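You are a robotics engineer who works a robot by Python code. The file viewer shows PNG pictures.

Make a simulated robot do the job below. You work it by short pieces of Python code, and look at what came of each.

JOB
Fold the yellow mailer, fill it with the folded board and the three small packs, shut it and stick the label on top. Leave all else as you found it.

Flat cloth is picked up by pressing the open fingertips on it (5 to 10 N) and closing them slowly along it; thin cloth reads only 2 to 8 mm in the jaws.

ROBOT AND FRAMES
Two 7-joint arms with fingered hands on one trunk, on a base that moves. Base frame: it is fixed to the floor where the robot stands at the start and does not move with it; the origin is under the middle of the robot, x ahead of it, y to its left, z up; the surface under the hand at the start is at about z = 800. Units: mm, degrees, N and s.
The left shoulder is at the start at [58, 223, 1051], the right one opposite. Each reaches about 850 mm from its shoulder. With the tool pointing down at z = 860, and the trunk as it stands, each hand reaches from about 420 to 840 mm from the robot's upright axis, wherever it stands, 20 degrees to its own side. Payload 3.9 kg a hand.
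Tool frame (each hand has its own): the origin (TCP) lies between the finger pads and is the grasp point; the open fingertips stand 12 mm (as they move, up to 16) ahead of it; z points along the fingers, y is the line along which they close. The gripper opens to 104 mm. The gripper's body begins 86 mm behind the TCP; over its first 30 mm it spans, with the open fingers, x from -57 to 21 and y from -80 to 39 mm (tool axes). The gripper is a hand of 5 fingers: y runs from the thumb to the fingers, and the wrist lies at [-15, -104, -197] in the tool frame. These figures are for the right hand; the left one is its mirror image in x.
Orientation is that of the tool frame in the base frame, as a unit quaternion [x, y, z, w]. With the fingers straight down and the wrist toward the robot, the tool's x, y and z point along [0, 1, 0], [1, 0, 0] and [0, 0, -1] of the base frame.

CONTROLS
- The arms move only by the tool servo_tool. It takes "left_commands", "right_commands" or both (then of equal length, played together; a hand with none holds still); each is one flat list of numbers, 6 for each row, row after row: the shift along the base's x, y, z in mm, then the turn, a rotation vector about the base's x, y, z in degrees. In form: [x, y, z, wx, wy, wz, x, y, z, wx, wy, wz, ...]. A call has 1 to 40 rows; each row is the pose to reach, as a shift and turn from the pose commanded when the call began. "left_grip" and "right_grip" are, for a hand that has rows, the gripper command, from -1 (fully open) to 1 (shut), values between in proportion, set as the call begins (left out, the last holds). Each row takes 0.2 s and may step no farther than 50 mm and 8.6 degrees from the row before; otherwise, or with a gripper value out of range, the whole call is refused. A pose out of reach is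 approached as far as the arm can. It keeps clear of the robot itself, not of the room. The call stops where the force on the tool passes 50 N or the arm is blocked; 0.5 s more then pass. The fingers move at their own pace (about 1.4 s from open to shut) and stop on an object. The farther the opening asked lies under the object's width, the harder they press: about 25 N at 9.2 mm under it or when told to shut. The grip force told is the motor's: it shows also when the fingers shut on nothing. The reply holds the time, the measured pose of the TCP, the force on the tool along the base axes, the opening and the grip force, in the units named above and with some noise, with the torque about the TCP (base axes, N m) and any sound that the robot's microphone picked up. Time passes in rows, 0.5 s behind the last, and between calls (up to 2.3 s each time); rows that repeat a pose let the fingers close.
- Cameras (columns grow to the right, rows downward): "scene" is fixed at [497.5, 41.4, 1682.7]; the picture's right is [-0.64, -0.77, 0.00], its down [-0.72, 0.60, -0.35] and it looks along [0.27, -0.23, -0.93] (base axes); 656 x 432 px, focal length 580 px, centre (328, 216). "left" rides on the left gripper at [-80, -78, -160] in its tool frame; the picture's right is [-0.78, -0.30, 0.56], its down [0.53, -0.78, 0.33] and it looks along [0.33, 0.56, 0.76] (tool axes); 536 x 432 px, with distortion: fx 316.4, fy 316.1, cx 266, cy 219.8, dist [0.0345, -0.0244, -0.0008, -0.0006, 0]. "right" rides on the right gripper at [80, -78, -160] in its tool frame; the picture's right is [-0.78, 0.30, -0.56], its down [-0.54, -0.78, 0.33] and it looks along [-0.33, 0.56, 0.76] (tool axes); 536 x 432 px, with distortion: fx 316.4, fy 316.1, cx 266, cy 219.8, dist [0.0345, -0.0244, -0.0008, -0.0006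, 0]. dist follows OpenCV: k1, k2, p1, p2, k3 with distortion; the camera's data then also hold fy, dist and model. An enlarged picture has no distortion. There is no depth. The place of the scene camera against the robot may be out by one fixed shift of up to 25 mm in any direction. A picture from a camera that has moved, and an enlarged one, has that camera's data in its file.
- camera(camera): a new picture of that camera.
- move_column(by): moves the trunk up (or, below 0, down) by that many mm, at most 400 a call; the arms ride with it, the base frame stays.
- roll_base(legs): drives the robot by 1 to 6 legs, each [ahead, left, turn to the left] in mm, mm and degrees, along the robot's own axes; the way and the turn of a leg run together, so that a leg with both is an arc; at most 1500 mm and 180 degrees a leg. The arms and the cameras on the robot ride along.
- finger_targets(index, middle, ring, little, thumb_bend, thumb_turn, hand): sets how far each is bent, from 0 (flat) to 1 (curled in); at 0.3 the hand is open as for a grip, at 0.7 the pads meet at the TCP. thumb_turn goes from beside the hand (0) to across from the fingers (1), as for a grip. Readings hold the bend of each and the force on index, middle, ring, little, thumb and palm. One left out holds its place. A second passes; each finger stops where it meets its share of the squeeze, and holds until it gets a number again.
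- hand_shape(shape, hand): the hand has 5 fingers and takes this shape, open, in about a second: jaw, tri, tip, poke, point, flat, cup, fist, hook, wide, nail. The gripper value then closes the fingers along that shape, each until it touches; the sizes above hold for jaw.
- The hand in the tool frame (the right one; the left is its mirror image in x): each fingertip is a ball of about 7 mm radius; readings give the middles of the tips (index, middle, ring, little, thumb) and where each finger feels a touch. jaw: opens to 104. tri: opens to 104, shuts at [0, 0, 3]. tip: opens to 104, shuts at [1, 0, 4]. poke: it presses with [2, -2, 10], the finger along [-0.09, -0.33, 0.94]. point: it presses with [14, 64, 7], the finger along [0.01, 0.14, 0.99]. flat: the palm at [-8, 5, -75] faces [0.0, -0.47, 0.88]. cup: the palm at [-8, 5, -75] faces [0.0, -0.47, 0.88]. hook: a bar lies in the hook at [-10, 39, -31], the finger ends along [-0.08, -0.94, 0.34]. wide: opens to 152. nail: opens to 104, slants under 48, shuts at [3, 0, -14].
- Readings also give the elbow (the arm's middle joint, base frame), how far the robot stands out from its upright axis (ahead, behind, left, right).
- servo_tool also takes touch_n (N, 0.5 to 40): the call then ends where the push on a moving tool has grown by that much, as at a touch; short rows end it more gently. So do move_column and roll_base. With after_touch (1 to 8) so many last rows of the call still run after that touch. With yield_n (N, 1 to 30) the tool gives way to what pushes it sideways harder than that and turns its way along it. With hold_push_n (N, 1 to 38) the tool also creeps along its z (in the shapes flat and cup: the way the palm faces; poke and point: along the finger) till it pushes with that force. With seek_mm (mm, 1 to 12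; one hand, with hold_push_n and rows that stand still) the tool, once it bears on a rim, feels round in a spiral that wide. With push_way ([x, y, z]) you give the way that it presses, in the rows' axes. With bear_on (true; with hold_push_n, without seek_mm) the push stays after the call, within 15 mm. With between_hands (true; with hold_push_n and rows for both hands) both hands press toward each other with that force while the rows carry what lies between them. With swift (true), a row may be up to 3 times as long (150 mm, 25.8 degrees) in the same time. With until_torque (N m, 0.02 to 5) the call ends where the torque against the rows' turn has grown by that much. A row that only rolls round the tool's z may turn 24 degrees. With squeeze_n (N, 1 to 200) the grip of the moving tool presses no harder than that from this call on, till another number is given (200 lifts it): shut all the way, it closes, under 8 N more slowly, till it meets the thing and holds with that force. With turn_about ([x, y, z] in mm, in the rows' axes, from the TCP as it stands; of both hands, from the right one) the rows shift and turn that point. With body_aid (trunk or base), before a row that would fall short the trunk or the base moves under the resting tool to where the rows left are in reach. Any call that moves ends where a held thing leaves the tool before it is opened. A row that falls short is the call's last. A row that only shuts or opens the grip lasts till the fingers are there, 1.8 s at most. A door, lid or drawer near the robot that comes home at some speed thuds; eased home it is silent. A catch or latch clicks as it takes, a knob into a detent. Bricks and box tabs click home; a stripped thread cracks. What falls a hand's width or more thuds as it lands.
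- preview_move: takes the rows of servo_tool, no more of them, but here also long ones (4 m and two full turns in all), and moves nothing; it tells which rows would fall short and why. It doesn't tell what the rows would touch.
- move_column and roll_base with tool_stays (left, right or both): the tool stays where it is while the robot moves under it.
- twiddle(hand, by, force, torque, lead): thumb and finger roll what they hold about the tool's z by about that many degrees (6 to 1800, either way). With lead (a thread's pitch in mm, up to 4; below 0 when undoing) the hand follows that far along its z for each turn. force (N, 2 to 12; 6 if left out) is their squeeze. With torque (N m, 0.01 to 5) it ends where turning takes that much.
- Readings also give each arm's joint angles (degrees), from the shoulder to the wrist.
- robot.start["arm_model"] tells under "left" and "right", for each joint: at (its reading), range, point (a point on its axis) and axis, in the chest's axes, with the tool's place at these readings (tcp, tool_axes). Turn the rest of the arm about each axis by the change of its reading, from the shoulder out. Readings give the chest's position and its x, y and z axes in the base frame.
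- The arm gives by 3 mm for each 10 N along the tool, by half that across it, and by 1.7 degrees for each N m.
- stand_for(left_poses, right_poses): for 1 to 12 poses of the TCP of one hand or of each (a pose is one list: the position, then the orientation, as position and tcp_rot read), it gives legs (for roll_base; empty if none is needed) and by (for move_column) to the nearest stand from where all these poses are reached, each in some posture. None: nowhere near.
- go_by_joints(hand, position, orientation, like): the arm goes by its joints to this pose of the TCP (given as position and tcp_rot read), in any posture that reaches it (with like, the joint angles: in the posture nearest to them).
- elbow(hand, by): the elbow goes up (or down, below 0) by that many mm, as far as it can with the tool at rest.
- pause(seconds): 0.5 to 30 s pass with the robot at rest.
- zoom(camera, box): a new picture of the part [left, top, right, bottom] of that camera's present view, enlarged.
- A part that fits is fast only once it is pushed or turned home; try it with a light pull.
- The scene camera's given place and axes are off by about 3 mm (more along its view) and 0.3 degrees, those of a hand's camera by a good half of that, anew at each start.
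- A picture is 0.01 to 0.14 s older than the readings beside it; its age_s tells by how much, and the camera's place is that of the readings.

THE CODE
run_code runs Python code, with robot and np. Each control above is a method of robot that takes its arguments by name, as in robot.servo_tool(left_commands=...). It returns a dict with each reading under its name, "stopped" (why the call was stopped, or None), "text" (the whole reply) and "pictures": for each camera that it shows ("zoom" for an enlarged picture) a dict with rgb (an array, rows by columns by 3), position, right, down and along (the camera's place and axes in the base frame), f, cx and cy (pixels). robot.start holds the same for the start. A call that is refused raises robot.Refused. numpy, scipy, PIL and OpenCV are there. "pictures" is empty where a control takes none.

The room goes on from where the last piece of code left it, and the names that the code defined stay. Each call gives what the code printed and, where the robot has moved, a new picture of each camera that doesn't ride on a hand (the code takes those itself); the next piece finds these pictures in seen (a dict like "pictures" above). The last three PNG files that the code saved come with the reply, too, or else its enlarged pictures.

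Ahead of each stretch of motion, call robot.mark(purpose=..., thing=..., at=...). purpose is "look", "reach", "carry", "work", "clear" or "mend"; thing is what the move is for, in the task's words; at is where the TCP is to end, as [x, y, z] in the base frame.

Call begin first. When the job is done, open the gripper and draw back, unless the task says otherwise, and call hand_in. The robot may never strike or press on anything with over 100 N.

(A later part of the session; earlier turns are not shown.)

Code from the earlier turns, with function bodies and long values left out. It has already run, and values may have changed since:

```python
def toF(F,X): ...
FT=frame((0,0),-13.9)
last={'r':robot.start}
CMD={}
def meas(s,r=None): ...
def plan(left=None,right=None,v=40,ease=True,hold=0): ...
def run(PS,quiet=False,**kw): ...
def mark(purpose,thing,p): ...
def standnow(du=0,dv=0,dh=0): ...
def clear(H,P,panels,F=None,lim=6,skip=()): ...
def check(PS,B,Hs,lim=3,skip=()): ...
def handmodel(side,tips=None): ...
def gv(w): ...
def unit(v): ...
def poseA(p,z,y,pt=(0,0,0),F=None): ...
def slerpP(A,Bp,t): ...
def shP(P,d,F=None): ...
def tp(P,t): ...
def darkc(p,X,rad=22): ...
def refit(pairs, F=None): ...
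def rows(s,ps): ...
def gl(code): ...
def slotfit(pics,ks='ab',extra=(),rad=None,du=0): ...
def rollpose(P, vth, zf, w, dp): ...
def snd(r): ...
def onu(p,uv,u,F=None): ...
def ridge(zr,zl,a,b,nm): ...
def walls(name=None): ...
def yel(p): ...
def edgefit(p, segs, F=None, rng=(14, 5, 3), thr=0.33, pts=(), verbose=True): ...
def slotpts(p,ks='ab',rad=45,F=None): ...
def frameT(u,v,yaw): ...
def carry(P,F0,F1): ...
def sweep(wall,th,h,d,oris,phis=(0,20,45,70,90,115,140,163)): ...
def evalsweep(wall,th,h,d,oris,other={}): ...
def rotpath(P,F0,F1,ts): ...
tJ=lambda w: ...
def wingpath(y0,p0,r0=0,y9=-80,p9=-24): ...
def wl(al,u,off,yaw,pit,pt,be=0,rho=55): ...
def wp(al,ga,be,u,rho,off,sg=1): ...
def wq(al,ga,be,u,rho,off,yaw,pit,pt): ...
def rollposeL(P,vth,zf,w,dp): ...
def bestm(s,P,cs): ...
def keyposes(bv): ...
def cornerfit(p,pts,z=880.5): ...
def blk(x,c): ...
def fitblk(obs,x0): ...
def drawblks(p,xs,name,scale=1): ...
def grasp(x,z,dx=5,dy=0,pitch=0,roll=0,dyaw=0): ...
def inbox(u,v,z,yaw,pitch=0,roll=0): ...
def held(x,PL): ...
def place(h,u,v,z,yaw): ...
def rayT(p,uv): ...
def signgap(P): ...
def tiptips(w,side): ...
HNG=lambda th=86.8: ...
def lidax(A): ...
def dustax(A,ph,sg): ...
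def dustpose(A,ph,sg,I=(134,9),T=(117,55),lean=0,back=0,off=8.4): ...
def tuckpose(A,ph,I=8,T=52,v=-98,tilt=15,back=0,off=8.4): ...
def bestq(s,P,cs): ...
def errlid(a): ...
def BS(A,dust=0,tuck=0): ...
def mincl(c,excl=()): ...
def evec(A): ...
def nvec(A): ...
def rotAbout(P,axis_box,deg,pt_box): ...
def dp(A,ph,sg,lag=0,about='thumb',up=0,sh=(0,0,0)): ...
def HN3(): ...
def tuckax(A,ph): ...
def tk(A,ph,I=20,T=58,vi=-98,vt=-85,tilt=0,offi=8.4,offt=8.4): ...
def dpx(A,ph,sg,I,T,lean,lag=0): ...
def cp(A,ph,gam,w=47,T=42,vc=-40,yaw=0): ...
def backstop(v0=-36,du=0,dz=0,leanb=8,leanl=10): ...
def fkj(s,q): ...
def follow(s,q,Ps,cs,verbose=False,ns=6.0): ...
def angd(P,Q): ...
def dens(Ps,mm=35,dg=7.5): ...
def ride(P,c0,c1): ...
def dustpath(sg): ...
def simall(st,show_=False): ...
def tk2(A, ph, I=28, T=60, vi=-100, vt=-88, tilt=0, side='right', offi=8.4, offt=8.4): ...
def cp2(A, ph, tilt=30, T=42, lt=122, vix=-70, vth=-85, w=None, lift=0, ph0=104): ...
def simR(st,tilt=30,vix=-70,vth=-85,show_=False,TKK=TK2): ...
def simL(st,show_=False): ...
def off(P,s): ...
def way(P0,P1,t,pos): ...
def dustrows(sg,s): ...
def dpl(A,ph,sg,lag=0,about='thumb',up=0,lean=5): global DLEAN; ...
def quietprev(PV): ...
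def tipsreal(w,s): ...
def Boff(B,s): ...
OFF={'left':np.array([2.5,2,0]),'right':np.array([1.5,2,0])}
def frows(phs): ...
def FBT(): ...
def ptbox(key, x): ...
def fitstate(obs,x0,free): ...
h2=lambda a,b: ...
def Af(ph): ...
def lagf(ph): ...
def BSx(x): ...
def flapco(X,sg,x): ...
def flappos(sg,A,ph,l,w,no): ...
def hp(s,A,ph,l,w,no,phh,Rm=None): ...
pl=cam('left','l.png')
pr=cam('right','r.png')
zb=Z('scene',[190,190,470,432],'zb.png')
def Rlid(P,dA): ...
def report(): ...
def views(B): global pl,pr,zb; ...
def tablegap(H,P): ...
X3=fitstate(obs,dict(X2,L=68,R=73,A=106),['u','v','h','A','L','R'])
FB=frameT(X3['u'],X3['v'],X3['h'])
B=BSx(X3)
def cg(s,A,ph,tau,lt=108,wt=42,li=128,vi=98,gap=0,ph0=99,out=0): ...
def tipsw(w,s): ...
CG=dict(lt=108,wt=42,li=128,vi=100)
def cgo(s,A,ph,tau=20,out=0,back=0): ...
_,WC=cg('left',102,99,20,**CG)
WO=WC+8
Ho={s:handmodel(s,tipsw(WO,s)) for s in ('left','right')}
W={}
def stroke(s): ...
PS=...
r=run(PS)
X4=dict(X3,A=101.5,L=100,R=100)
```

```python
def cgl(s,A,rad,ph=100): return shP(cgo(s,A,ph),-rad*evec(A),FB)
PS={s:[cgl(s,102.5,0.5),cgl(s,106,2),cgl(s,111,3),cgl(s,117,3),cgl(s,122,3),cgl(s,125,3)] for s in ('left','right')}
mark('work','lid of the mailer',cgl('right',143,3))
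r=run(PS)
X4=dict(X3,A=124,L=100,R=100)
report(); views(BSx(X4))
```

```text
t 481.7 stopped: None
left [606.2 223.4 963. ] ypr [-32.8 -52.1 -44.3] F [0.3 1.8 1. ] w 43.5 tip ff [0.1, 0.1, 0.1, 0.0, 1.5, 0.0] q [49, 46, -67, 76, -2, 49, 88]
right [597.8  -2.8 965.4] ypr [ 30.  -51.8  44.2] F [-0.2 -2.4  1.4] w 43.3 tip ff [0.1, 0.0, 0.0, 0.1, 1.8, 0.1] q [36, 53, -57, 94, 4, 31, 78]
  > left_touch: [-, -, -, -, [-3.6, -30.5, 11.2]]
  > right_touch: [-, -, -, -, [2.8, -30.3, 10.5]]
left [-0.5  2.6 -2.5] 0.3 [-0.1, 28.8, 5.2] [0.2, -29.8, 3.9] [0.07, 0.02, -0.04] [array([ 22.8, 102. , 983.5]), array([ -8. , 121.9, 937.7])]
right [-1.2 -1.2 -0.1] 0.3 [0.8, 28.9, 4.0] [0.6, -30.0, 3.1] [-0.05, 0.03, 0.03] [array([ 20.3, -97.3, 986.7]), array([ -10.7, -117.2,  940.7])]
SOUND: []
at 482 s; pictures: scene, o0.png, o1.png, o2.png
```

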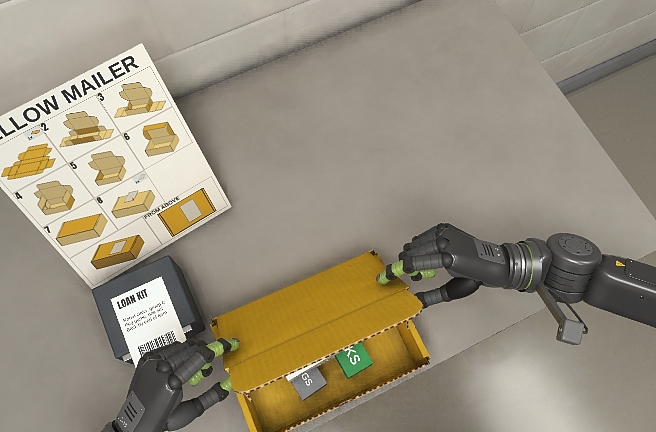

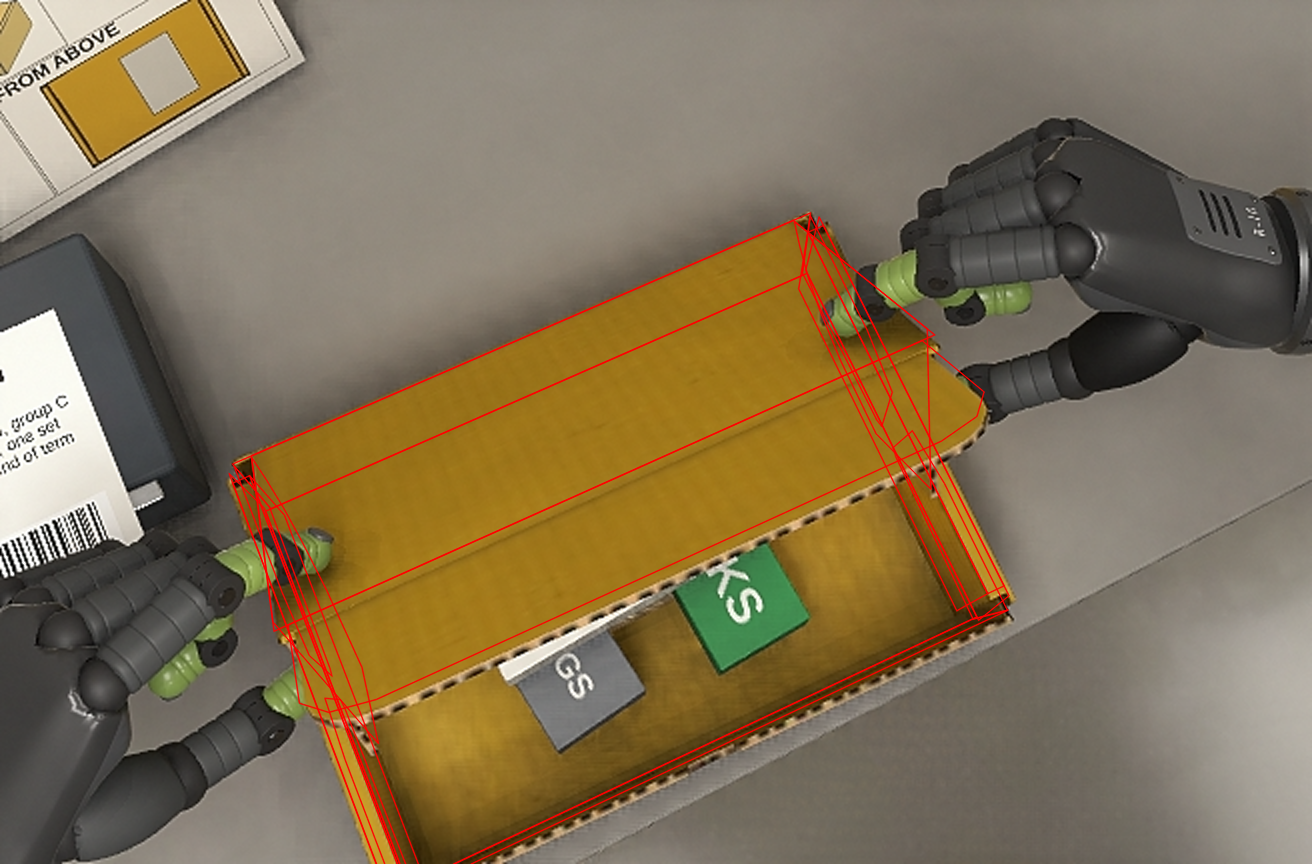

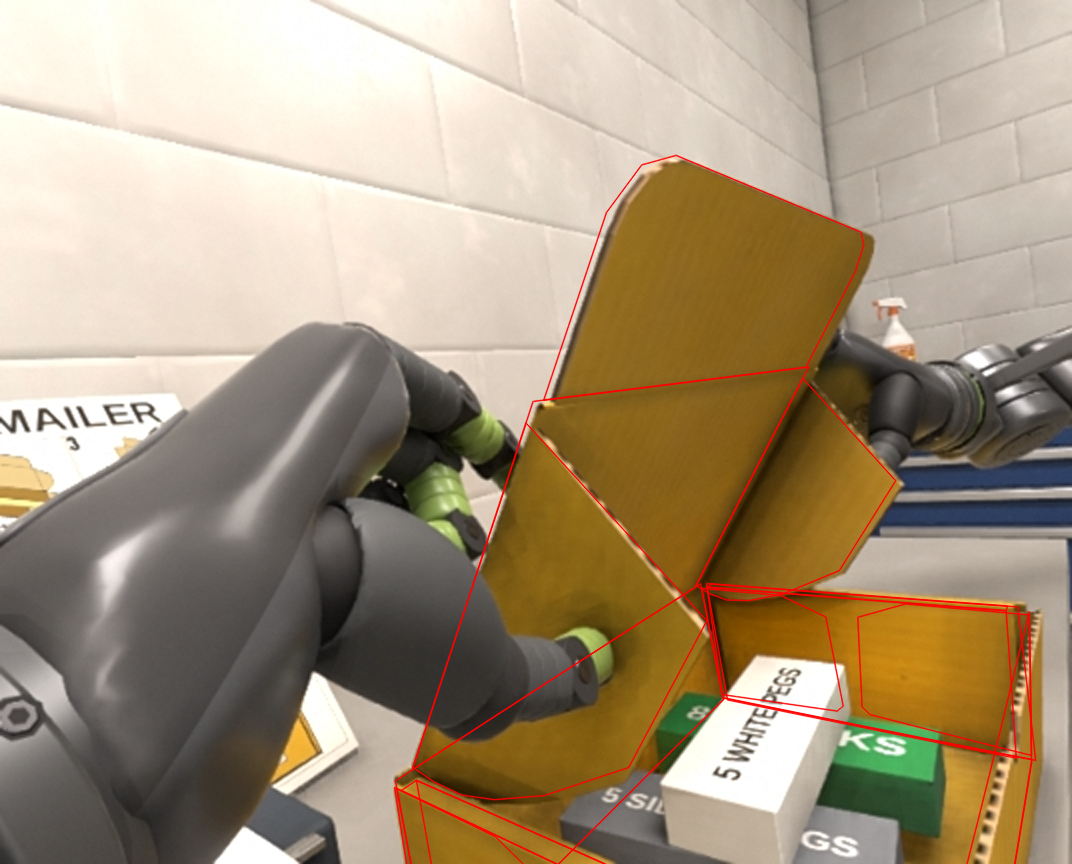

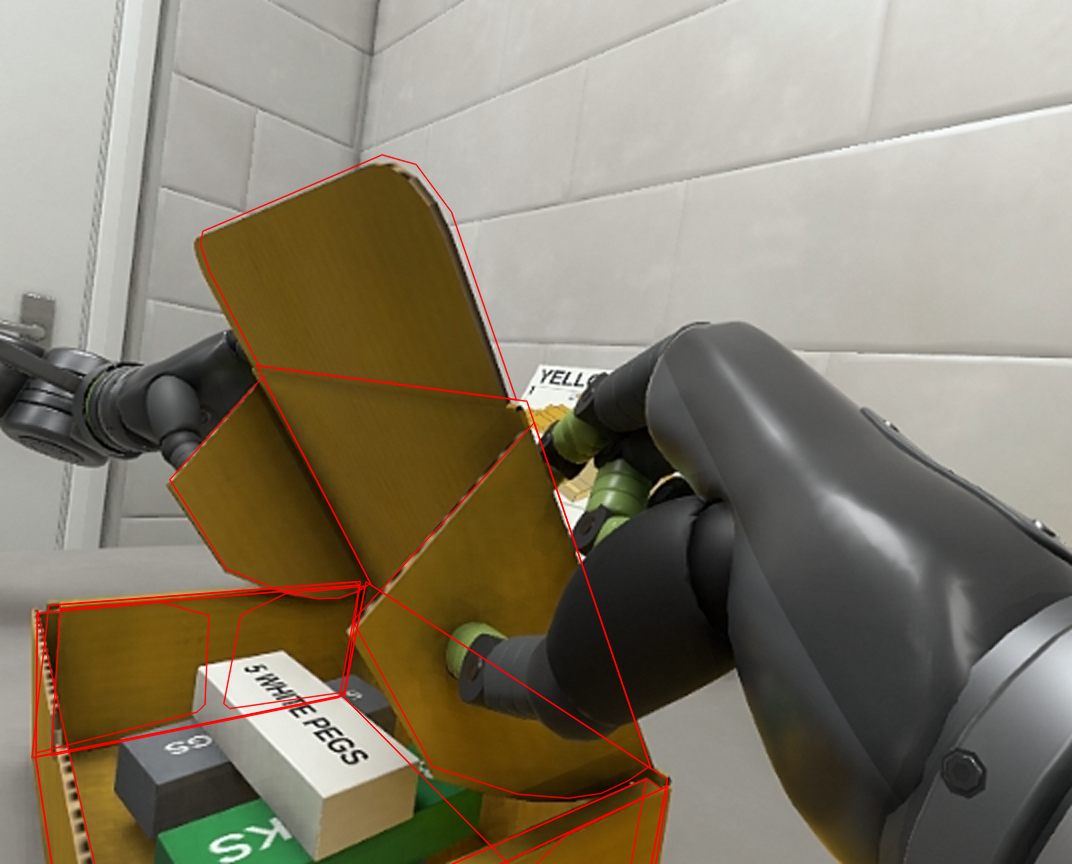

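```python
TK2=dict(I=21,T=60,vi=-100,vt=-82,tilt=8)
def poseA_FB(*a,**k): return poseA(*a,F=FB,**k)
_,WT=tk2(144,0,**TK2); print('open',WT, np.round(toF(FB,tk2(144,0,**TK2)[0][0]),1))
def tkp(A,ph,lag=0,dv=0):
    P,w=tk2(A,ph,**TK2); t=tiptips(w,'right')
    P=rotAbout(P,(0,-1,0),-lag,tp(P,(t[0]+t[4])/2))
    return shP(P,OFF['right']+np.array([0,dv,0]),FB)
HT=handmodel('right',tipsw(WT,'right')); H45={s:handmodel(s,tipsw(45,s)) for s in ('left','right')}
def un(P,s): return shP(P,-OFF[s],FB)
print('lagged',clear(H45['right'],un(tkp(144,0,11),'right'),BS(144,88,0),F=FB,lim=12))
for ph in (0,40,65,75,85):
    print(ph,clear(HT,un(tkp(144,ph),'right'),BS(144,88,ph),F=FB,lim=9),tablegap(HT,tkp(144,ph)))
def pivotI(s,P,A,deg):
    sg=1 if s=='left' else -1
    return rotAbout(P,evec(A),-sg*deg,tp(P,tiptips(45,s)[0]))
AE=145
PL1=[cgl('left',A,3) for A in (128,133,138,142,AE)]; PR1=[cgl('right',A,3) for A in (128,133,138,142,AE)]
for s,P in (('left',PL1[-1]),('right',PR1[-1])):
    print(s,clear(H45[s],un(P,s),BS(AE,100),F=FB,lim=12),tablegap(H45[s],P),np.round(tp(pivotI(s,P,AE,14),tiptips(45,s)[4])),np.round(tp(P,tiptips(45,s)[4])))
```

```text
open 31.122012098346353 [-75.8 -94.1 998.7]
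lagged {'index3-tuck': 7, 'middle2-tuck': 11, 'middle3-tuck': 11, 'thumb2-tuck': 6}
0 {'index2-tuck': 6, 'index3-tuck': 0, 'thumb2-tuck': -1} (143, np.str_('cam'))
40 {'index2-tuck': 6, 'index3-tuck': 0, 'thumb2-tuck': -1} (91, np.str_('cam'))
65 {'index2-tuck': 6, 'index3-tuck': 0, 'thumb2-dustR': 6, 'thumb2-tuck': -1} (75, np.str_('cam'))
75 {'index2-tuck': 6, 'index3-tuck': 0, 'thumb1-dustR': 7, 'thumb2-dustR': 3, 'thumb2-tuck': -1} (72, np.str_('cam'))
85 {'index2-tuck': 6, 'index3-tuck': 0, 'thumb1-dustR': 4, 'thumb2-dustR': -1, 'thumb2-tuck': -1} (72, np.str_('cam'))
left {'index2-lid': 11, 'index3-dustL': 12, 'index3-lid': 1, 'middle1-dustL': 9, 'middle1-lid': 9, 'middle2-dustL': 7, 'middle2-lid': 7, 'thumb2-dustL': 1} (54, np.str_('wristjoint')) [-19. 132. 909.] [-23. 120. 904.]
right {'index2-lid': 11, 'index3-dustR': 12, 'index3-lid': 1, 'middle1-dustR': 9, 'middle1-lid': 9, 'middle2-dustR': 7, 'middle2-lid': 7, 'thumb2-dustR': 1} (54, np.str_('wristjoint')) [ -20. -128.  909.] [ -24. -116.  904.]
at 482 s; pictures: none, as the robot has not moved
```

```python
PLh=pivotI('left',PL1[-1],AE,14); PRh=pivotI('right',PR1[-1],AE,8)
Tin=tkp(144,0,11)
Rway=[shP(PRh,np.array([0,-14,0])-3*nvec(AE),FB), way(PRh,Tin,0.55,toF(FB,(PRh[0]+Tin[0])/2)+np.array([0,-34,0])-6*nvec(AE)), tkp(144,0,11,-30), Tin]
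keep=dict(CMD); CMD['right']=PR1[-1]
PRs=plan(right=Rway,v=22)['right']; CMD.update(keep)
PS={'right':PR1+PRs,'left':PL1+[slerpP(PL1[-1],PLh,0.4),slerpP(PL1[-1],PLh,0.8)]+[PLh]*(len(PRs)-2)}
print(len(PS['right']))
for i,P in enumerate(PRs): print(i,clear(H45['right'],un(P,'right'),BS(144,88,0),F=FB,lim=7))
print(quietprev(PS))
```

```text
19
0 {'index3-lid': -1, 'thumb2-dustR': -3}
1 {'index3-dustR': 5, 'index3-lid': 0, 'thumb2-dustR': 4}
2 {'index3-dustR': 3, 'index3-lid': 1}
3 {'index3-dustR': 3, 'index3-lid': 2}
4 {'index3-dustR': 4, 'index3-lid': 4}
5 {'index3-dustR': 6, 'index3-lid': 6}
6 {}
7 {}
8 {}
9 {}
10 {}
11 {'index3-tuck': 6}
12 {'index3-tuck': 6}
13 {'index3-tuck': 7, 'thumb2-tuck': 6}
every row is in reach
at 482 s; pictures: scene
```

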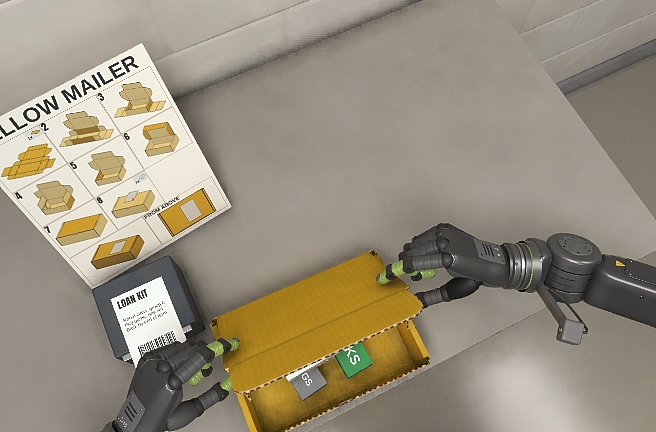

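```python
keep=dict(CMD); CMD['right']=PR1[-1]
PRs=plan(right=Rway[:3],v=22)['right']; CMD.update(keep)
PS={'right':PR1+PRs,'left':PL1+[slerpP(PL1[-1],PLh,0.4),slerpP(PL1[-1],PLh,0.8)]+[PLh]*(len(PRs)-2)}
mark('work','lid of the mailer',PS['right'][-1])
r=run(PS)
X5=dict(X3,A=144,L=88,R=88)
report(); views(BSx(X5))
```

```text
t 485.7 stopped: None
right [516.7 -12.2 998.6] ypr [126.6 -60.2 -34.1] F [ 0.4 -0.6 -0.4] w 43.0 tip ff [0.1, 0.0, 0.0, 0.1, 0.0, 0.1] q [40, 52, -55, 90, -13, 68, 60]
left [584.3 229.9 935.2] ypr [-73.9 -56.5  -6.8] F [ 1.9 -0.7  0.6] w 45.9 tip ff [1.5, 0.0, 0.0, 0.0, 0.0, 0.0] q [50, 44, -66, 70, -12, 63, 73]
  > left_touch: [[-3.0, 25.3, 6.1], -, -, -, -]
left [-0.4  2.7 -0.9] 0.2 [-0.1, 29.7, 4.2] [1.1, -30.7, 3.4] [0.01, 0.03, 0.02] [array([ -9.5, 102.7, 957.7]), array([-18.6, 135.3, 907.7])]
right [-1.5 -0.1 -0. ] 0.3 [0.8, 28.9, 4.0] [0.6, -30.0, 3.1] [0.02, -0.04, -0.02] [array([ -85.2, -107.5, 1021.8]), array([ -66.9, -131.2,  971.1])]
SOUND: []
at 486 s; pictures: scene, o0.png, o1.png, o2.png
```

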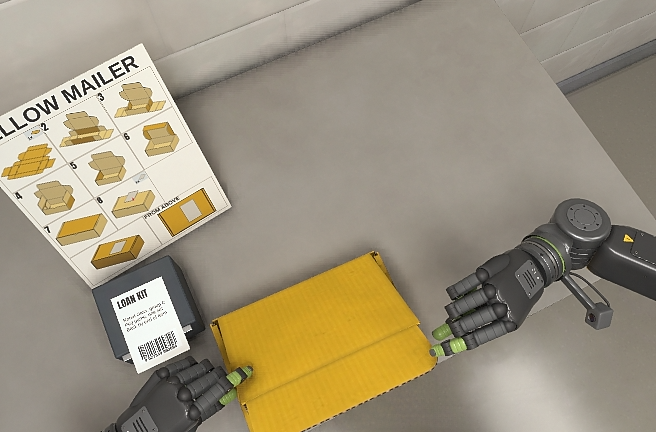

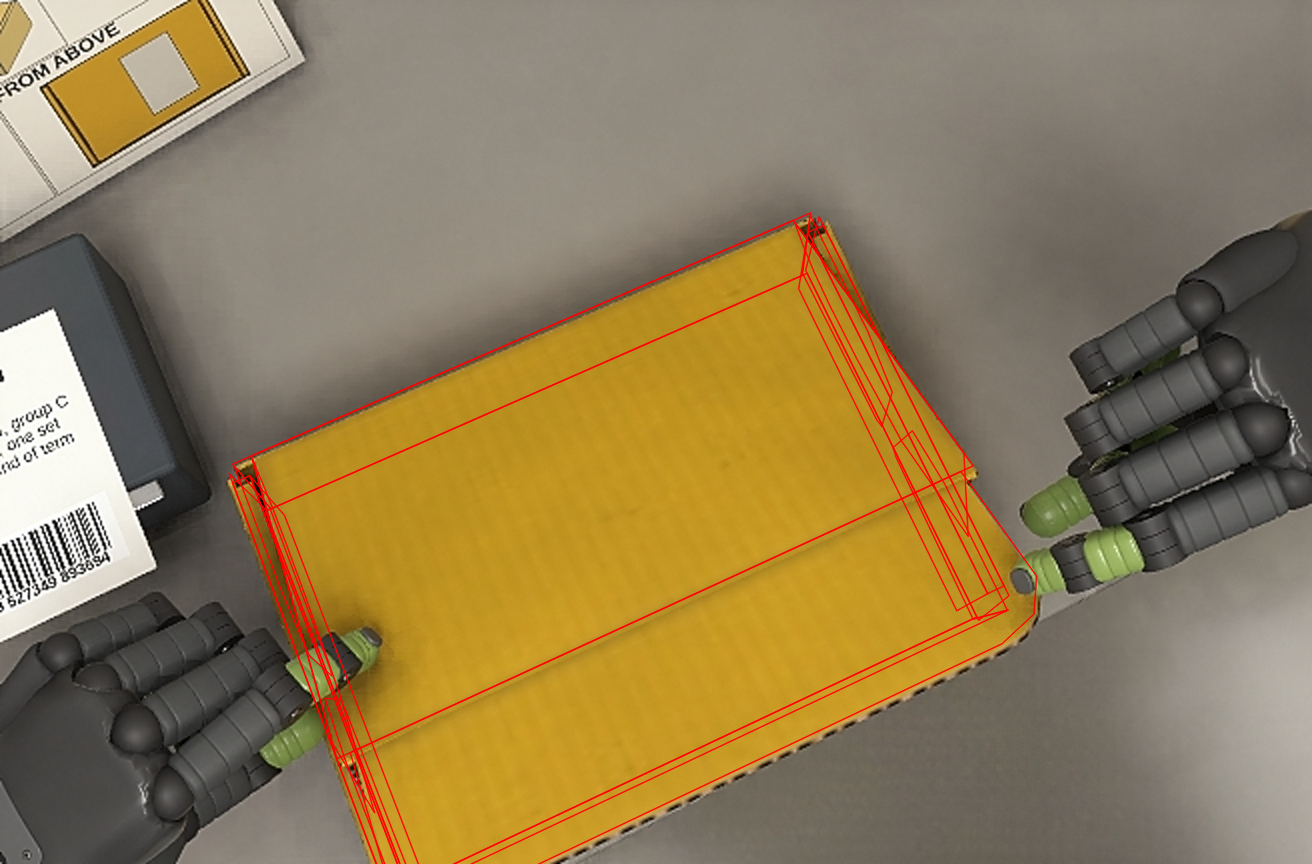

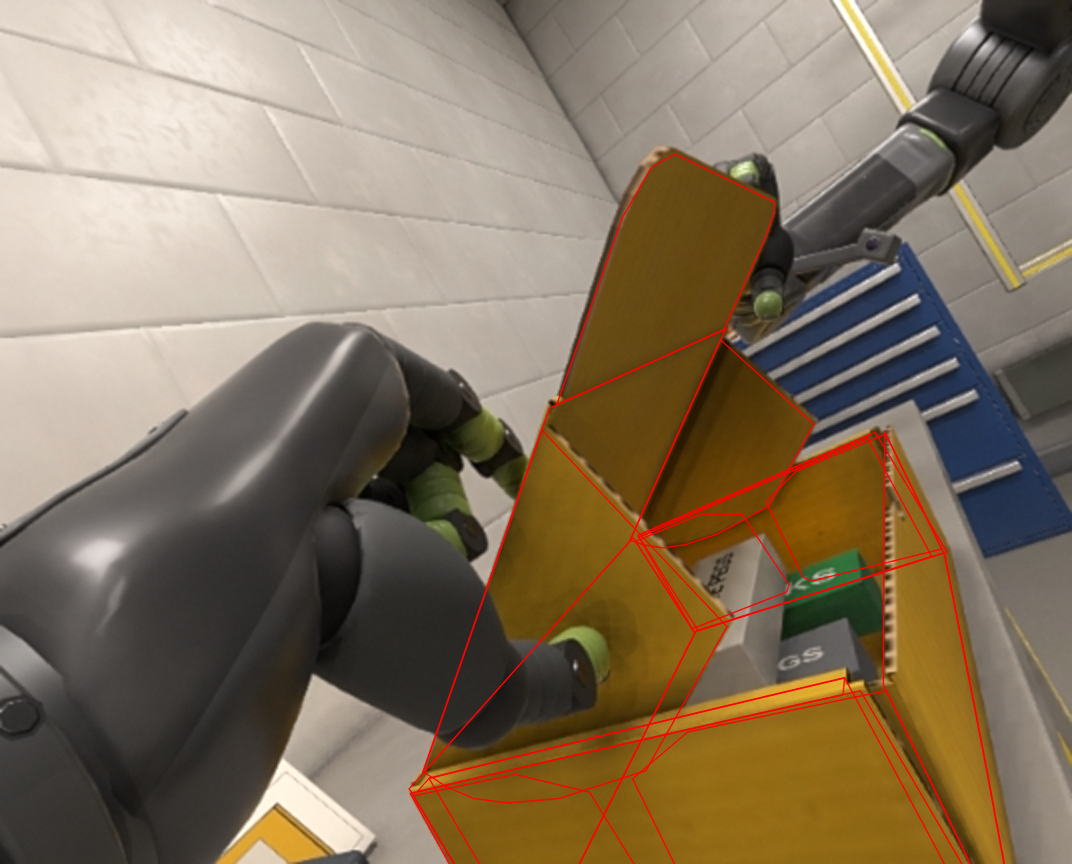

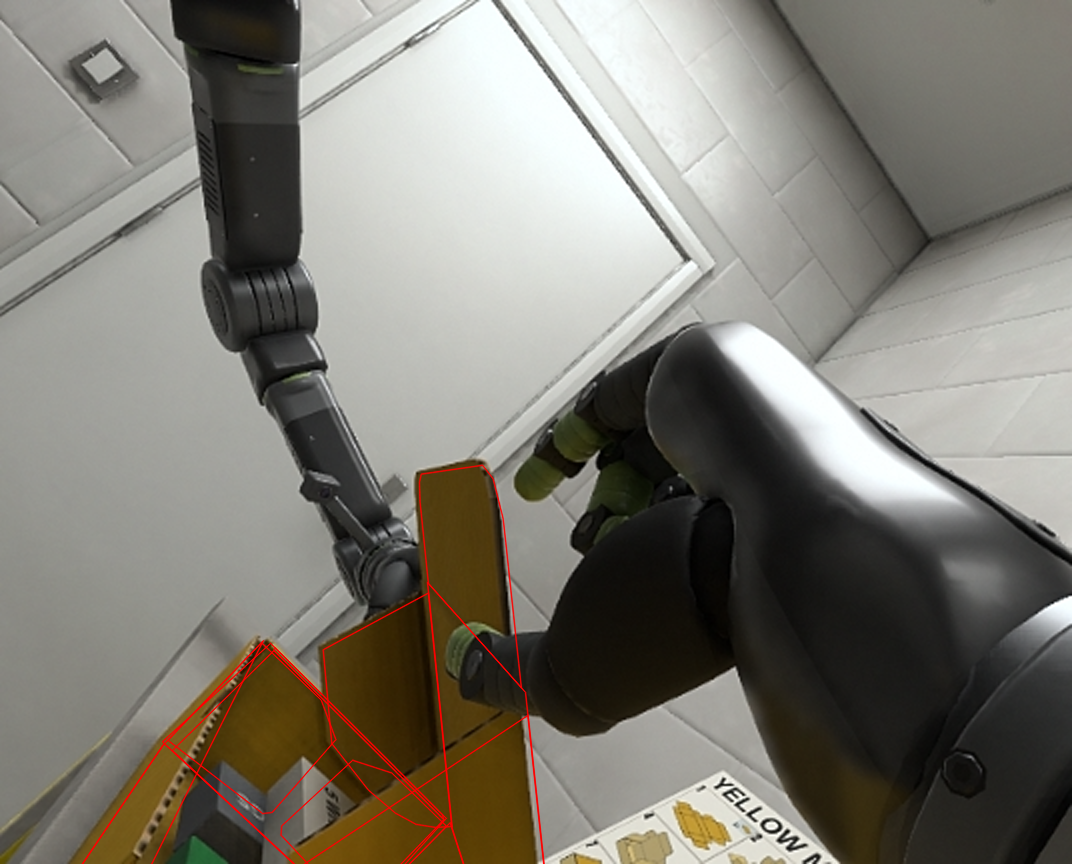

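```python
obs=[(zb,None,('lid',159,-116.7),h2(976,473)),(zb,None,('lid',159,116.7),h2(341,765)),(zb,None,('fix',(82,-128,880.5)),h2(831,227)),(zb,None,('fix',(82,128,880.5)),h2(230,484)),
     (pl,'left',('lid',159,116.7),h2(551,403)),(pl,'left',('lid',159,-116.7),h2(725,330)),(pl,'left',('dust',-1,128,68),h2(816,420)),(pl,'left',('dust',1,128,68),h2(727,612)),(pl,'left',('fix',(82,128,880.5)),h2(411,790)),
     (pr,'right',('dust',1,128,68),h2(319,650)),(pr,'right',('lid',159,116.7),h2(426,590))]
X5=fitstate(obs,X5,['u','v','h','A']); print({k:round(float(v),1) for k,v in X5.items()})
FB=frameT(X5['u'],X5['v'],X5['h'])
def backstop(v0=0,du=0,dz=0,leanb=12,leanl=15,w=104):
    z=unit(np.array([-np.tan(np.radians(leanb)),-np.tan(np.radians(leanl)),-1.])); y=np.array([0,-1.,0]); y=unit(y-z*(y@z))
    t=tiptips(w,'left'); P=poseA(np.array([93.5,v0,852]),z,y,(t[0]+t[4])/2,F=FB)
    a,b=tp(P,t[0]),tp(P,t[4]); wall=lambda z_:85.4-(879.8-z_)*np.tan(np.radians(3.2))+8.5
    P=rotAbout(P,(0,0,1),-np.degrees(((a[0]-wall(a[2]))-(b[0]-wall(b[2])))/118),(a+b)/2)
    a,b=tp(P,t[0]),tp(P,t[4])
    return shP(P,OFF['left']+np.array([du+wall(a[2])-a[0],0,dz]),FB)
H104={s:handmodel(s,tipsw(104,s)) for s in ('left','right')}
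for lb,ll in ((12,15),(12,25),(5,25)):
    Bk=backstop(leanb=lb,leanl=ll); t=tiptips(104,'left')
    Wl=[shP(CMD['left'],np.array([0,25,0])-14*nvec(144),FB), way(CMD['left'],Bk,0.55,(75,130,985)), shP(Bk,(14,10,60),FB), shP(Bk,(5,0,12),FB),Bk]
    PLs=plan(left=Wl,v=35)
    print(lb,ll,np.round(tp(Bk,t[0])),np.round(tp(Bk,t[4])),round(angd(CMD['left'],Bk)),len(PLs['left']),clear(H104['left'],un(Bk,'left'),BS(122,88,40),F=FB,lim=25),signgap(Bk),quietprev(PLs))
```

```text
[[0.2, -1.0], [-0.8, -1.2], [-2.1, -2.9], [-0.3, -2.7], [0.5, 0.2], [1.9, -2.9], [0.3, -0.0], [1.2, 2.3], [0.2, -0.4], [1.5, -2.8], [-0.5, -7.1]]
{'u': 593.6, 'v': 107.2, 'h': -1.9, 'A': 143.9, 'L': 88.0, 'R': 88.0, 'T': 0.0}
12 15 [ 96. -56. 866.] [ 94.  60. 838.] 47 17 {'cam-dustL': 17, 'cam-lid': 17, 'index1-back': 19, 'index1-lid': 14, 'index2-back': 1, 'index2-lid': 1, 'index3-back': 0, 'index3-lid': 0, 'middle1-back': 13, 'middle1-lid': 13, 'middle2-back': 13, 'middle2-lid': 13, 'middle3-back': 14, 'middle3-lid': 14, 'thenar-back': 16, 'thenar-lid': 12, 'thumb1-back': -1, 'thumb1-lid': 0, 'thumb2-back': -1, 'thumb2-lid': 6} (116, 'wristjoint') left hand would fall short: row 10, 11, 12, 13, 14, 15, 16, 17 (row 10: the arm is stretched; short by 3.0 mm and 0.0 degrees; the last pose is in reach with the trunk moved by -200.0 mm; with body_aid the robot looks for a place from which the rows are in reach)
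12 25 [ 96. -53. 876.] [ 93.  57. 828.] 38 16 {'cam-dustL': 23, 'cam-lid': 23, 'index1-back': 24, 'index1-lid': 17, 'index2-back': 7, 'index2-lid': 6, 'index3-back': 0, 'index3-lid': 1, 'middle1-back': 14, 'middle1-lid': 14, 'middle2-back': 13, 'middle2-lid': 13, 'middle3-back': 14, 'middle3-lid': 14, 'thenar-back': 7, 'thenar-lid': 6, 'thumb1-back': -1, 'thumb1-lid': 0, 'thumb2-back': -1, 'thumb2-base': 20, 'thumb2-lid': 15, 'thumb2-table': 21} (104, 'wristjoint') left hand would fall short: row 9, 10, 11, 12, 13, 14, 15, 16 (row 9: the arm is stretched; short by 12.0 mm and 1.0 degrees; the last pose is in reach with the trunk moved by -200.0 mm; with body_aid the robot looks for a place from which the rows are in reach)
5 25 [ 96. -52. 877.] [ 93.  56. 827.] 35 16 {'cam-dustL': 15, 'cam-lid': 15, 'index1-back': 23, 'index1-lid': 13, 'index2-back': 6, 'index2-lid': 4, 'index3-back': 0, 'index3-lid': 0, 'middle1-back': 12, 'middle1-lid': 12, 'middle2-back': 9, 'middle2-lid': 9, 'middle3-back': 10, 'middle3-lid': 10, 'palm-lid': 20, 'thenar-back': 2, 'thenar-lid': -2, 'thumb1-back': -6, 'thumb1-lid': -6, 'thumb2-back': -4, 'thumb2-base': 20, 'thumb2-lid': 14, 'thumb2-table': 20} (128, 'wristjoint') left hand would fall short: row 11, 12, 13, 14, 15, 16 (row 11: the arm is stretched; short by 27.0 mm and 3.0 degrees; the last pose is in reach with the trunk moved by -150.0 mm; with body_aid the robot looks for a place from which the rows are in reach)
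at 486 s; pictures: scene
```

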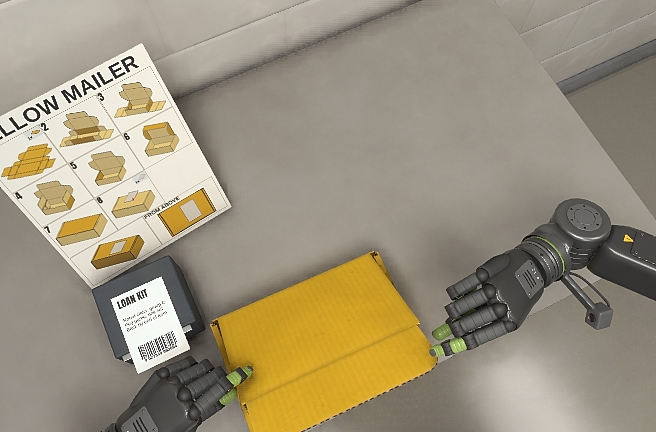

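```python
cs0=standnow(); r_=last['r']
print(r_['chest position'],r_['chest axes'])
SHL=toF(FB,cs0[0]+cs0[1]@np.array([38.5,224.7,0.1])); print('shoulder',np.round(SHL))
def dispgap(H,P):
    nm,pts,rad=H; X=toF(FT,P[0]+pts@P[1].T); best=(1e9,'')
    for lo,hi in (((695,248,800),(800,380,880)),((658,269,874),(770,347,882))):
        d=np.linalg.norm(np.maximum(np.maximum(np.array(lo)-X,X-np.array(hi)),0),axis=1)-rad
        i=d.argmin(); best=min(best,(round(d[i]),str(nm[i])))
    return best
def bs2(vi,yaw,ll,lb,w,du=0,dz=0):
    z=unit(np.array([-np.tan(np.radians(lb)),-np.tan(np.radians(ll)),-1.])); y=np.array([np.cos(np.radians(yaw)),-np.sin(np.radians(yaw)),0]); y=unit(y-z*(y@z))
    return poseA(np.array([93.3+du,vi,867+dz]),z,y,tiptips(w,'left')[0],F=FB)
Bs=[BS(122,88,40),BS(150,88,100)]
res=[]
for w in (4,104):
    Hh=handmodel('left',tipsw(w,'left'))
    for vi in (20,40,60,80,100):
        for yaw in (0,20,40,60,75):
            for ll in (15,30,45):
                for lb in (-10,0,10,20):
                    P=bs2(vi,yaw,ll,lb,w); wr=np.linalg.norm(tp(P,(15,-104,-197))-SHL)
                    if wr>590: continue
                    dg=dispgap(Hh,P)
                    if dg[0]<8: continue
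                    m=min(mincl(clear(Hh,P,Bq,F=FB,lim=12),('index3-back','index3-lid','index2-back','index2-lid')) for Bq in Bs)
                    res.append((m[0],m[1],w,vi,yaw,ll,lb,round(wr),dg))
res.sort(reverse=True)
for x in res[:25]: print(x)
```

```text
[98.8, 49.2, 1206.3] [[0.986, -0.1654, -0.0206], [0.1654, 0.9862, 0.0002], [0.0202, -0.0036, 0.9998]]
shoulder [-494.  175. 1206.]
(1, 'middle1-dustL', 104, 100, 20, 15, 20, 532, (10, 'little1'))
(-8, 'thumb2-back', 4, 100, 75, 15, -10, 579, (10, 'thumb1'))
(-8, 'thumb2-back', 4, 100, 60, 15, 0, 575, (14, 'ring2'))
(-8, 'thumb2-back', 4, 100, 60, 15, -10, 551, (16, 'ring2'))
(-9, 'thumb2-dustL', 4, 100, 40, 15, 0, 539, (11, 'ring2'))
(-9, 'middle2-lid', 104, 20, 75, 15, -10, 570, (22, 'thumb1'))
(-9, 'middle2-dustL', 104, 80, 20, 15, 20, 531, (15, 'little1'))
(-10, 'thumb2-stripL', 4, 100, 40, 15, -10, 515, (12, 'ring2'))
(-10, 'thumb1-lid', 4, 80, 20, 15, 10, 541, (13, 'little1'))
(-10, 'thumb1-lid', 4, 80, 0, 15, 20, 561, (10, 'little1'))
(-10, 'thumb1-lid', 4, 80, 0, 15, 10, 527, (11, 'little1'))
(-10, 'thumb1-lid', 4, 60, 20, 30, 20, 576, (15, 'little1'))
(-10, 'thumb1-lid', 4, 60, 20, 30, 10, 546, (14, 'little2'))
(-10, 'thumb1-lid', 4, 60, 20, 15, 10, 541, (29, 'little2'))
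(-10, 'thumb1-lid', 4, 60, 0, 30, 20, 561, (12, 'little1'))
(-10, 'thumb1-lid', 4, 60, 0, 30, 10, 530, (12, 'little1'))
(-10, 'thumb1-lid', 4, 60, 0, 15, 20, 562, (26, 'little1'))
(-10, 'thumb1-lid', 4, 60, 0, 15, 10, 528, (27, 'little1'))
(-10, 'thumb1-lid', 4, 40, 20, 30, 20, 575, (30, 'little1'))
(-10, 'thumb1-lid', 4, 40, 20, 30, 10, 545, (31, 'little1'))
(-10, 'thumb1-lid', 4, 40, 20, 15, 10, 541, (47, 'little2'))
(-10, 'thumb1-lid', 4, 40, 0, 30, 20, 561, (28, 'little1'))
(-10, 'thumb1-lid', 4, 40, 0, 30, 10, 531, (28, 'little1'))
(-10, 'thumb1-lid', 4, 40, 0, 15, 20, 564, (45, 'little1'))
(-10, 'thumb1-lid', 4, 40, 0, 15, 10, 530, (45, 'little1'))
at 486 s; pictures: none, as the robot has not moved
```

```python
def bs3(v,yaw,ll,lb,w,dz=0,Hh=None):
    P=bs2(v,yaw,ll,lb,w,0,dz); Hh=Hh or handmodel('left',tipsw(w,'left'))
    nm,pts,rad=Hh; X=toF(FB,P[0]+pts@P[1].T)
    # shift back until no sphere cuts the back wall (z 800..880, |v|<117)
    dz_=np.maximum(X[:,2]-879.8,0); dv_=np.maximum(np.abs(X[:,1])-118,0); rr_=(rad+1.5)**2-dz_**2-dv_**2
    wall=85.4-np.maximum(879.8-X[:,2],0)*0.056
    need=np.where(rr_>0,wall+np.sqrt(np.maximum(rr_,0))-X[:,0],-99); i=need.argmax()
    return shP(P,(need[i],0,0),FB),str(nm[i]),np.round(X[i]+[need[i],0,0])
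res=[]
for w in (4,):
    Hh=handmodel('left',tipsw(w,'left'))
    for vi in (-20,0,20):
        for yaw in (0,15,30,45):
            for ll in (0,15,30):
                for lb in (0,10,20):
                    P,who,at=bs3(vi,yaw,ll,lb,w,0,Hh); wr=np.linalg.norm(tp(P,(15,-104,-197))-SHL)
                    if wr>585: continue
                    dg=dispgap(Hh,P)
                    if dg[0]<8: continue
                    m=mincl(clear(Hh,P,Bs[0],F=FB,lim=25),('index3','index2','thumb2','thumb1-back'))
                    res.append((m[0],m[1],w,vi,yaw,ll,lb,round(wr),who,at.tolist(),np.round(tp(P,(-85,-87,-171))).tolist()))
res.sort(reverse=True)
for x in res[:20]: print(x)
```

```text
(5, 'thumb1-lid', 4, 20, 0, 30, 20, 581, 'thumb2', [94.0, 29.0, 883.0], [74.0, 45.0, 1079.0])
(5, 'thumb1-lid', 4, 0, 0, 30, 20, 582, 'thumb2', [94.0, 9.0, 883.0], [74.0, 25.0, 1079.0])
(5, 'thumb1-lid', 4, -20, 0, 30, 20, 584, 'thumb2', [94.0, -11.0, 883.0], [74.0, 5.0, 1079.0])
(3, 'thumb1-lid', 4, 20, 30, 0, 10, 574, 'thumb2', [94.0, 32.0, 882.0], [20.0, -4.0, 1061.0])
(3, 'thumb1-lid', 4, 20, 15, 0, 10, 565, 'thumb2', [94.0, 26.0, 882.0], [32.0, -36.0, 1059.0])
(3, 'thumb1-lid', 4, 20, 0, 15, 10, 555, 'thumb2', [94.0, 23.0, 882.0], [51.0, -12.0, 1071.0])
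(3, 'thumb1-lid', 4, 20, 0, 0, 10, 564, 'thumb2', [94.0, 19.0, 882.0], [51.0, -64.0, 1056.0])
(3, 'thumb1-lid', 4, 0, 30, 0, 10, 577, 'thumb2', [94.0, 12.0, 882.0], [20.0, -24.0, 1061.0])
(3, 'thumb1-lid', 4, 0, 15, 0, 10, 570, 'thumb2', [94.0, 6.0, 882.0], [32.0, -56.0, 1059.0])
(3, 'thumb1-lid', 4, 0, 0, 15, 10, 558, 'thumb2', [94.0, 3.0, 882.0], [51.0, -32.0, 1071.0])
(3, 'thumb1-lid', 4, 0, 0, 0, 10, 570, 'thumb2', [94.0, -1.0, 882.0], [51.0, -84.0, 1056.0])
(3, 'thumb1-lid', 4, -20, 30, 0, 10, 581, 'thumb2', [94.0, -8.0, 882.0], [20.0, -44.0, 1061.0])
(3, 'thumb1-lid', 4, -20, 15, 0, 10, 574, 'thumb2', [94.0, -14.0, 882.0], [32.0, -76.0, 1059.0])
(3, 'thumb1-lid', 4, -20, 0, 15, 10, 563, 'thumb2', [94.0, -17.0, 882.0], [51.0, -52.0, 1071.0])
(3, 'thumb1-lid', 4, -20, 0, 0, 10, 576, 'thumb2', [94.0, -21.0, 882.0], [51.0, -104.0, 1056.0])
(2, 'thumb1-lid', 4, 20, 30, 15, 10, 574, 'thumb2', [94.0, 37.0, 884.0], [21.0, 44.0, 1061.0])
(2, 'thumb1-lid', 4, 20, 15, 15, 10, 561, 'thumb2', [93.0, 31.0, 886.0], [33.0, 15.0, 1067.0])
(2, 'thumb1-lid', 4, 0, 30, 15, 10, 575, 'thumb2', [94.0, 17.0, 884.0], [21.0, 24.0, 1061.0])
(2, 'thumb1-lid', 4, 0, 15, 15, 10, 563, 'thumb2', [93.0, 11.0, 886.0], [33.0, -5.0, 1067.0])
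(2, 'thumb1-lid', 4, -20, 30, 15, 10, 578, 'thumb2', [94.0, -3.0, 884.0], [21.0, 4.0, 1061.0])
at 486 s; pictures: none, as the robot has not moved
```

```python
A_=144
PS=plan(right=[tkp(A_,0,11)],v=14)
print(len(PS['right']))
mark('reach','front flap of the lid',PS['right'][-1])
r=run(PS,quiet=True)
print(r['stopped'],r['right_finger forces'],r['right_ft_force'])
if max(r['right_finger forces'])<1:
    rowsT=[(0,6),(0,0),(2,-5),(7,-8),(13,-10),(21,-10),(29,-10),(37,-10),(45,-10),(53,-10),(60,-10),(66,-10),(70,-10)]
    PS={'right':[tkp(A_+0.5*min(1,ph/10),ph,lag) for ph,lag in rowsT]}
    mark('work','front flap of the lid',PS['right'][-1])
    r=run(PS,right_grip=gv(35))
X6=dict(X5,A=144.5,T=70)
report(); views(BSx(X6))
```

```text
3
None [0.1, 0.0, 0.0, 0.0, 0.0, 0.0] [-0.6, -0.7, -0.4]
t 489.8 stopped: None
right [511.4  17.7 949.8] ypr [153.9  18.8 -90.6] F [-0.4 -0.6  0.2] w 35.3 tip ff [5.4, 0.0, 0.0, 0.0, 5.8, 0.0] q [28, 51, -44, 102, -46, 59, -12]
  > right_touch: [[4.9, 22.6, 5.5], -, -, -, [-1.8, -26.3, -9.0]]
left [-0.9  2.8 -0.9] 0.1 [-0.1, 29.7, 4.2] [1.1, -30.7, 3.4] [0.01, 0.02, -0.01] [array([ -8.3, 103.4, 957.7]), array([-17.5, 135.9, 907.6])]
right [-1.7 -0.   0.2] 0.6 [-0.6, 23.9, 3.8] [4.4, -23.3, 2.3] [0.19, 0.17, 0.1] [array([-98.5, -79.3, 942.7]), array([-56.9, -99.6, 953.2])]
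SOUND: []
at 490 s; pictures: scene, o0.png, o1.png, o2.png
```

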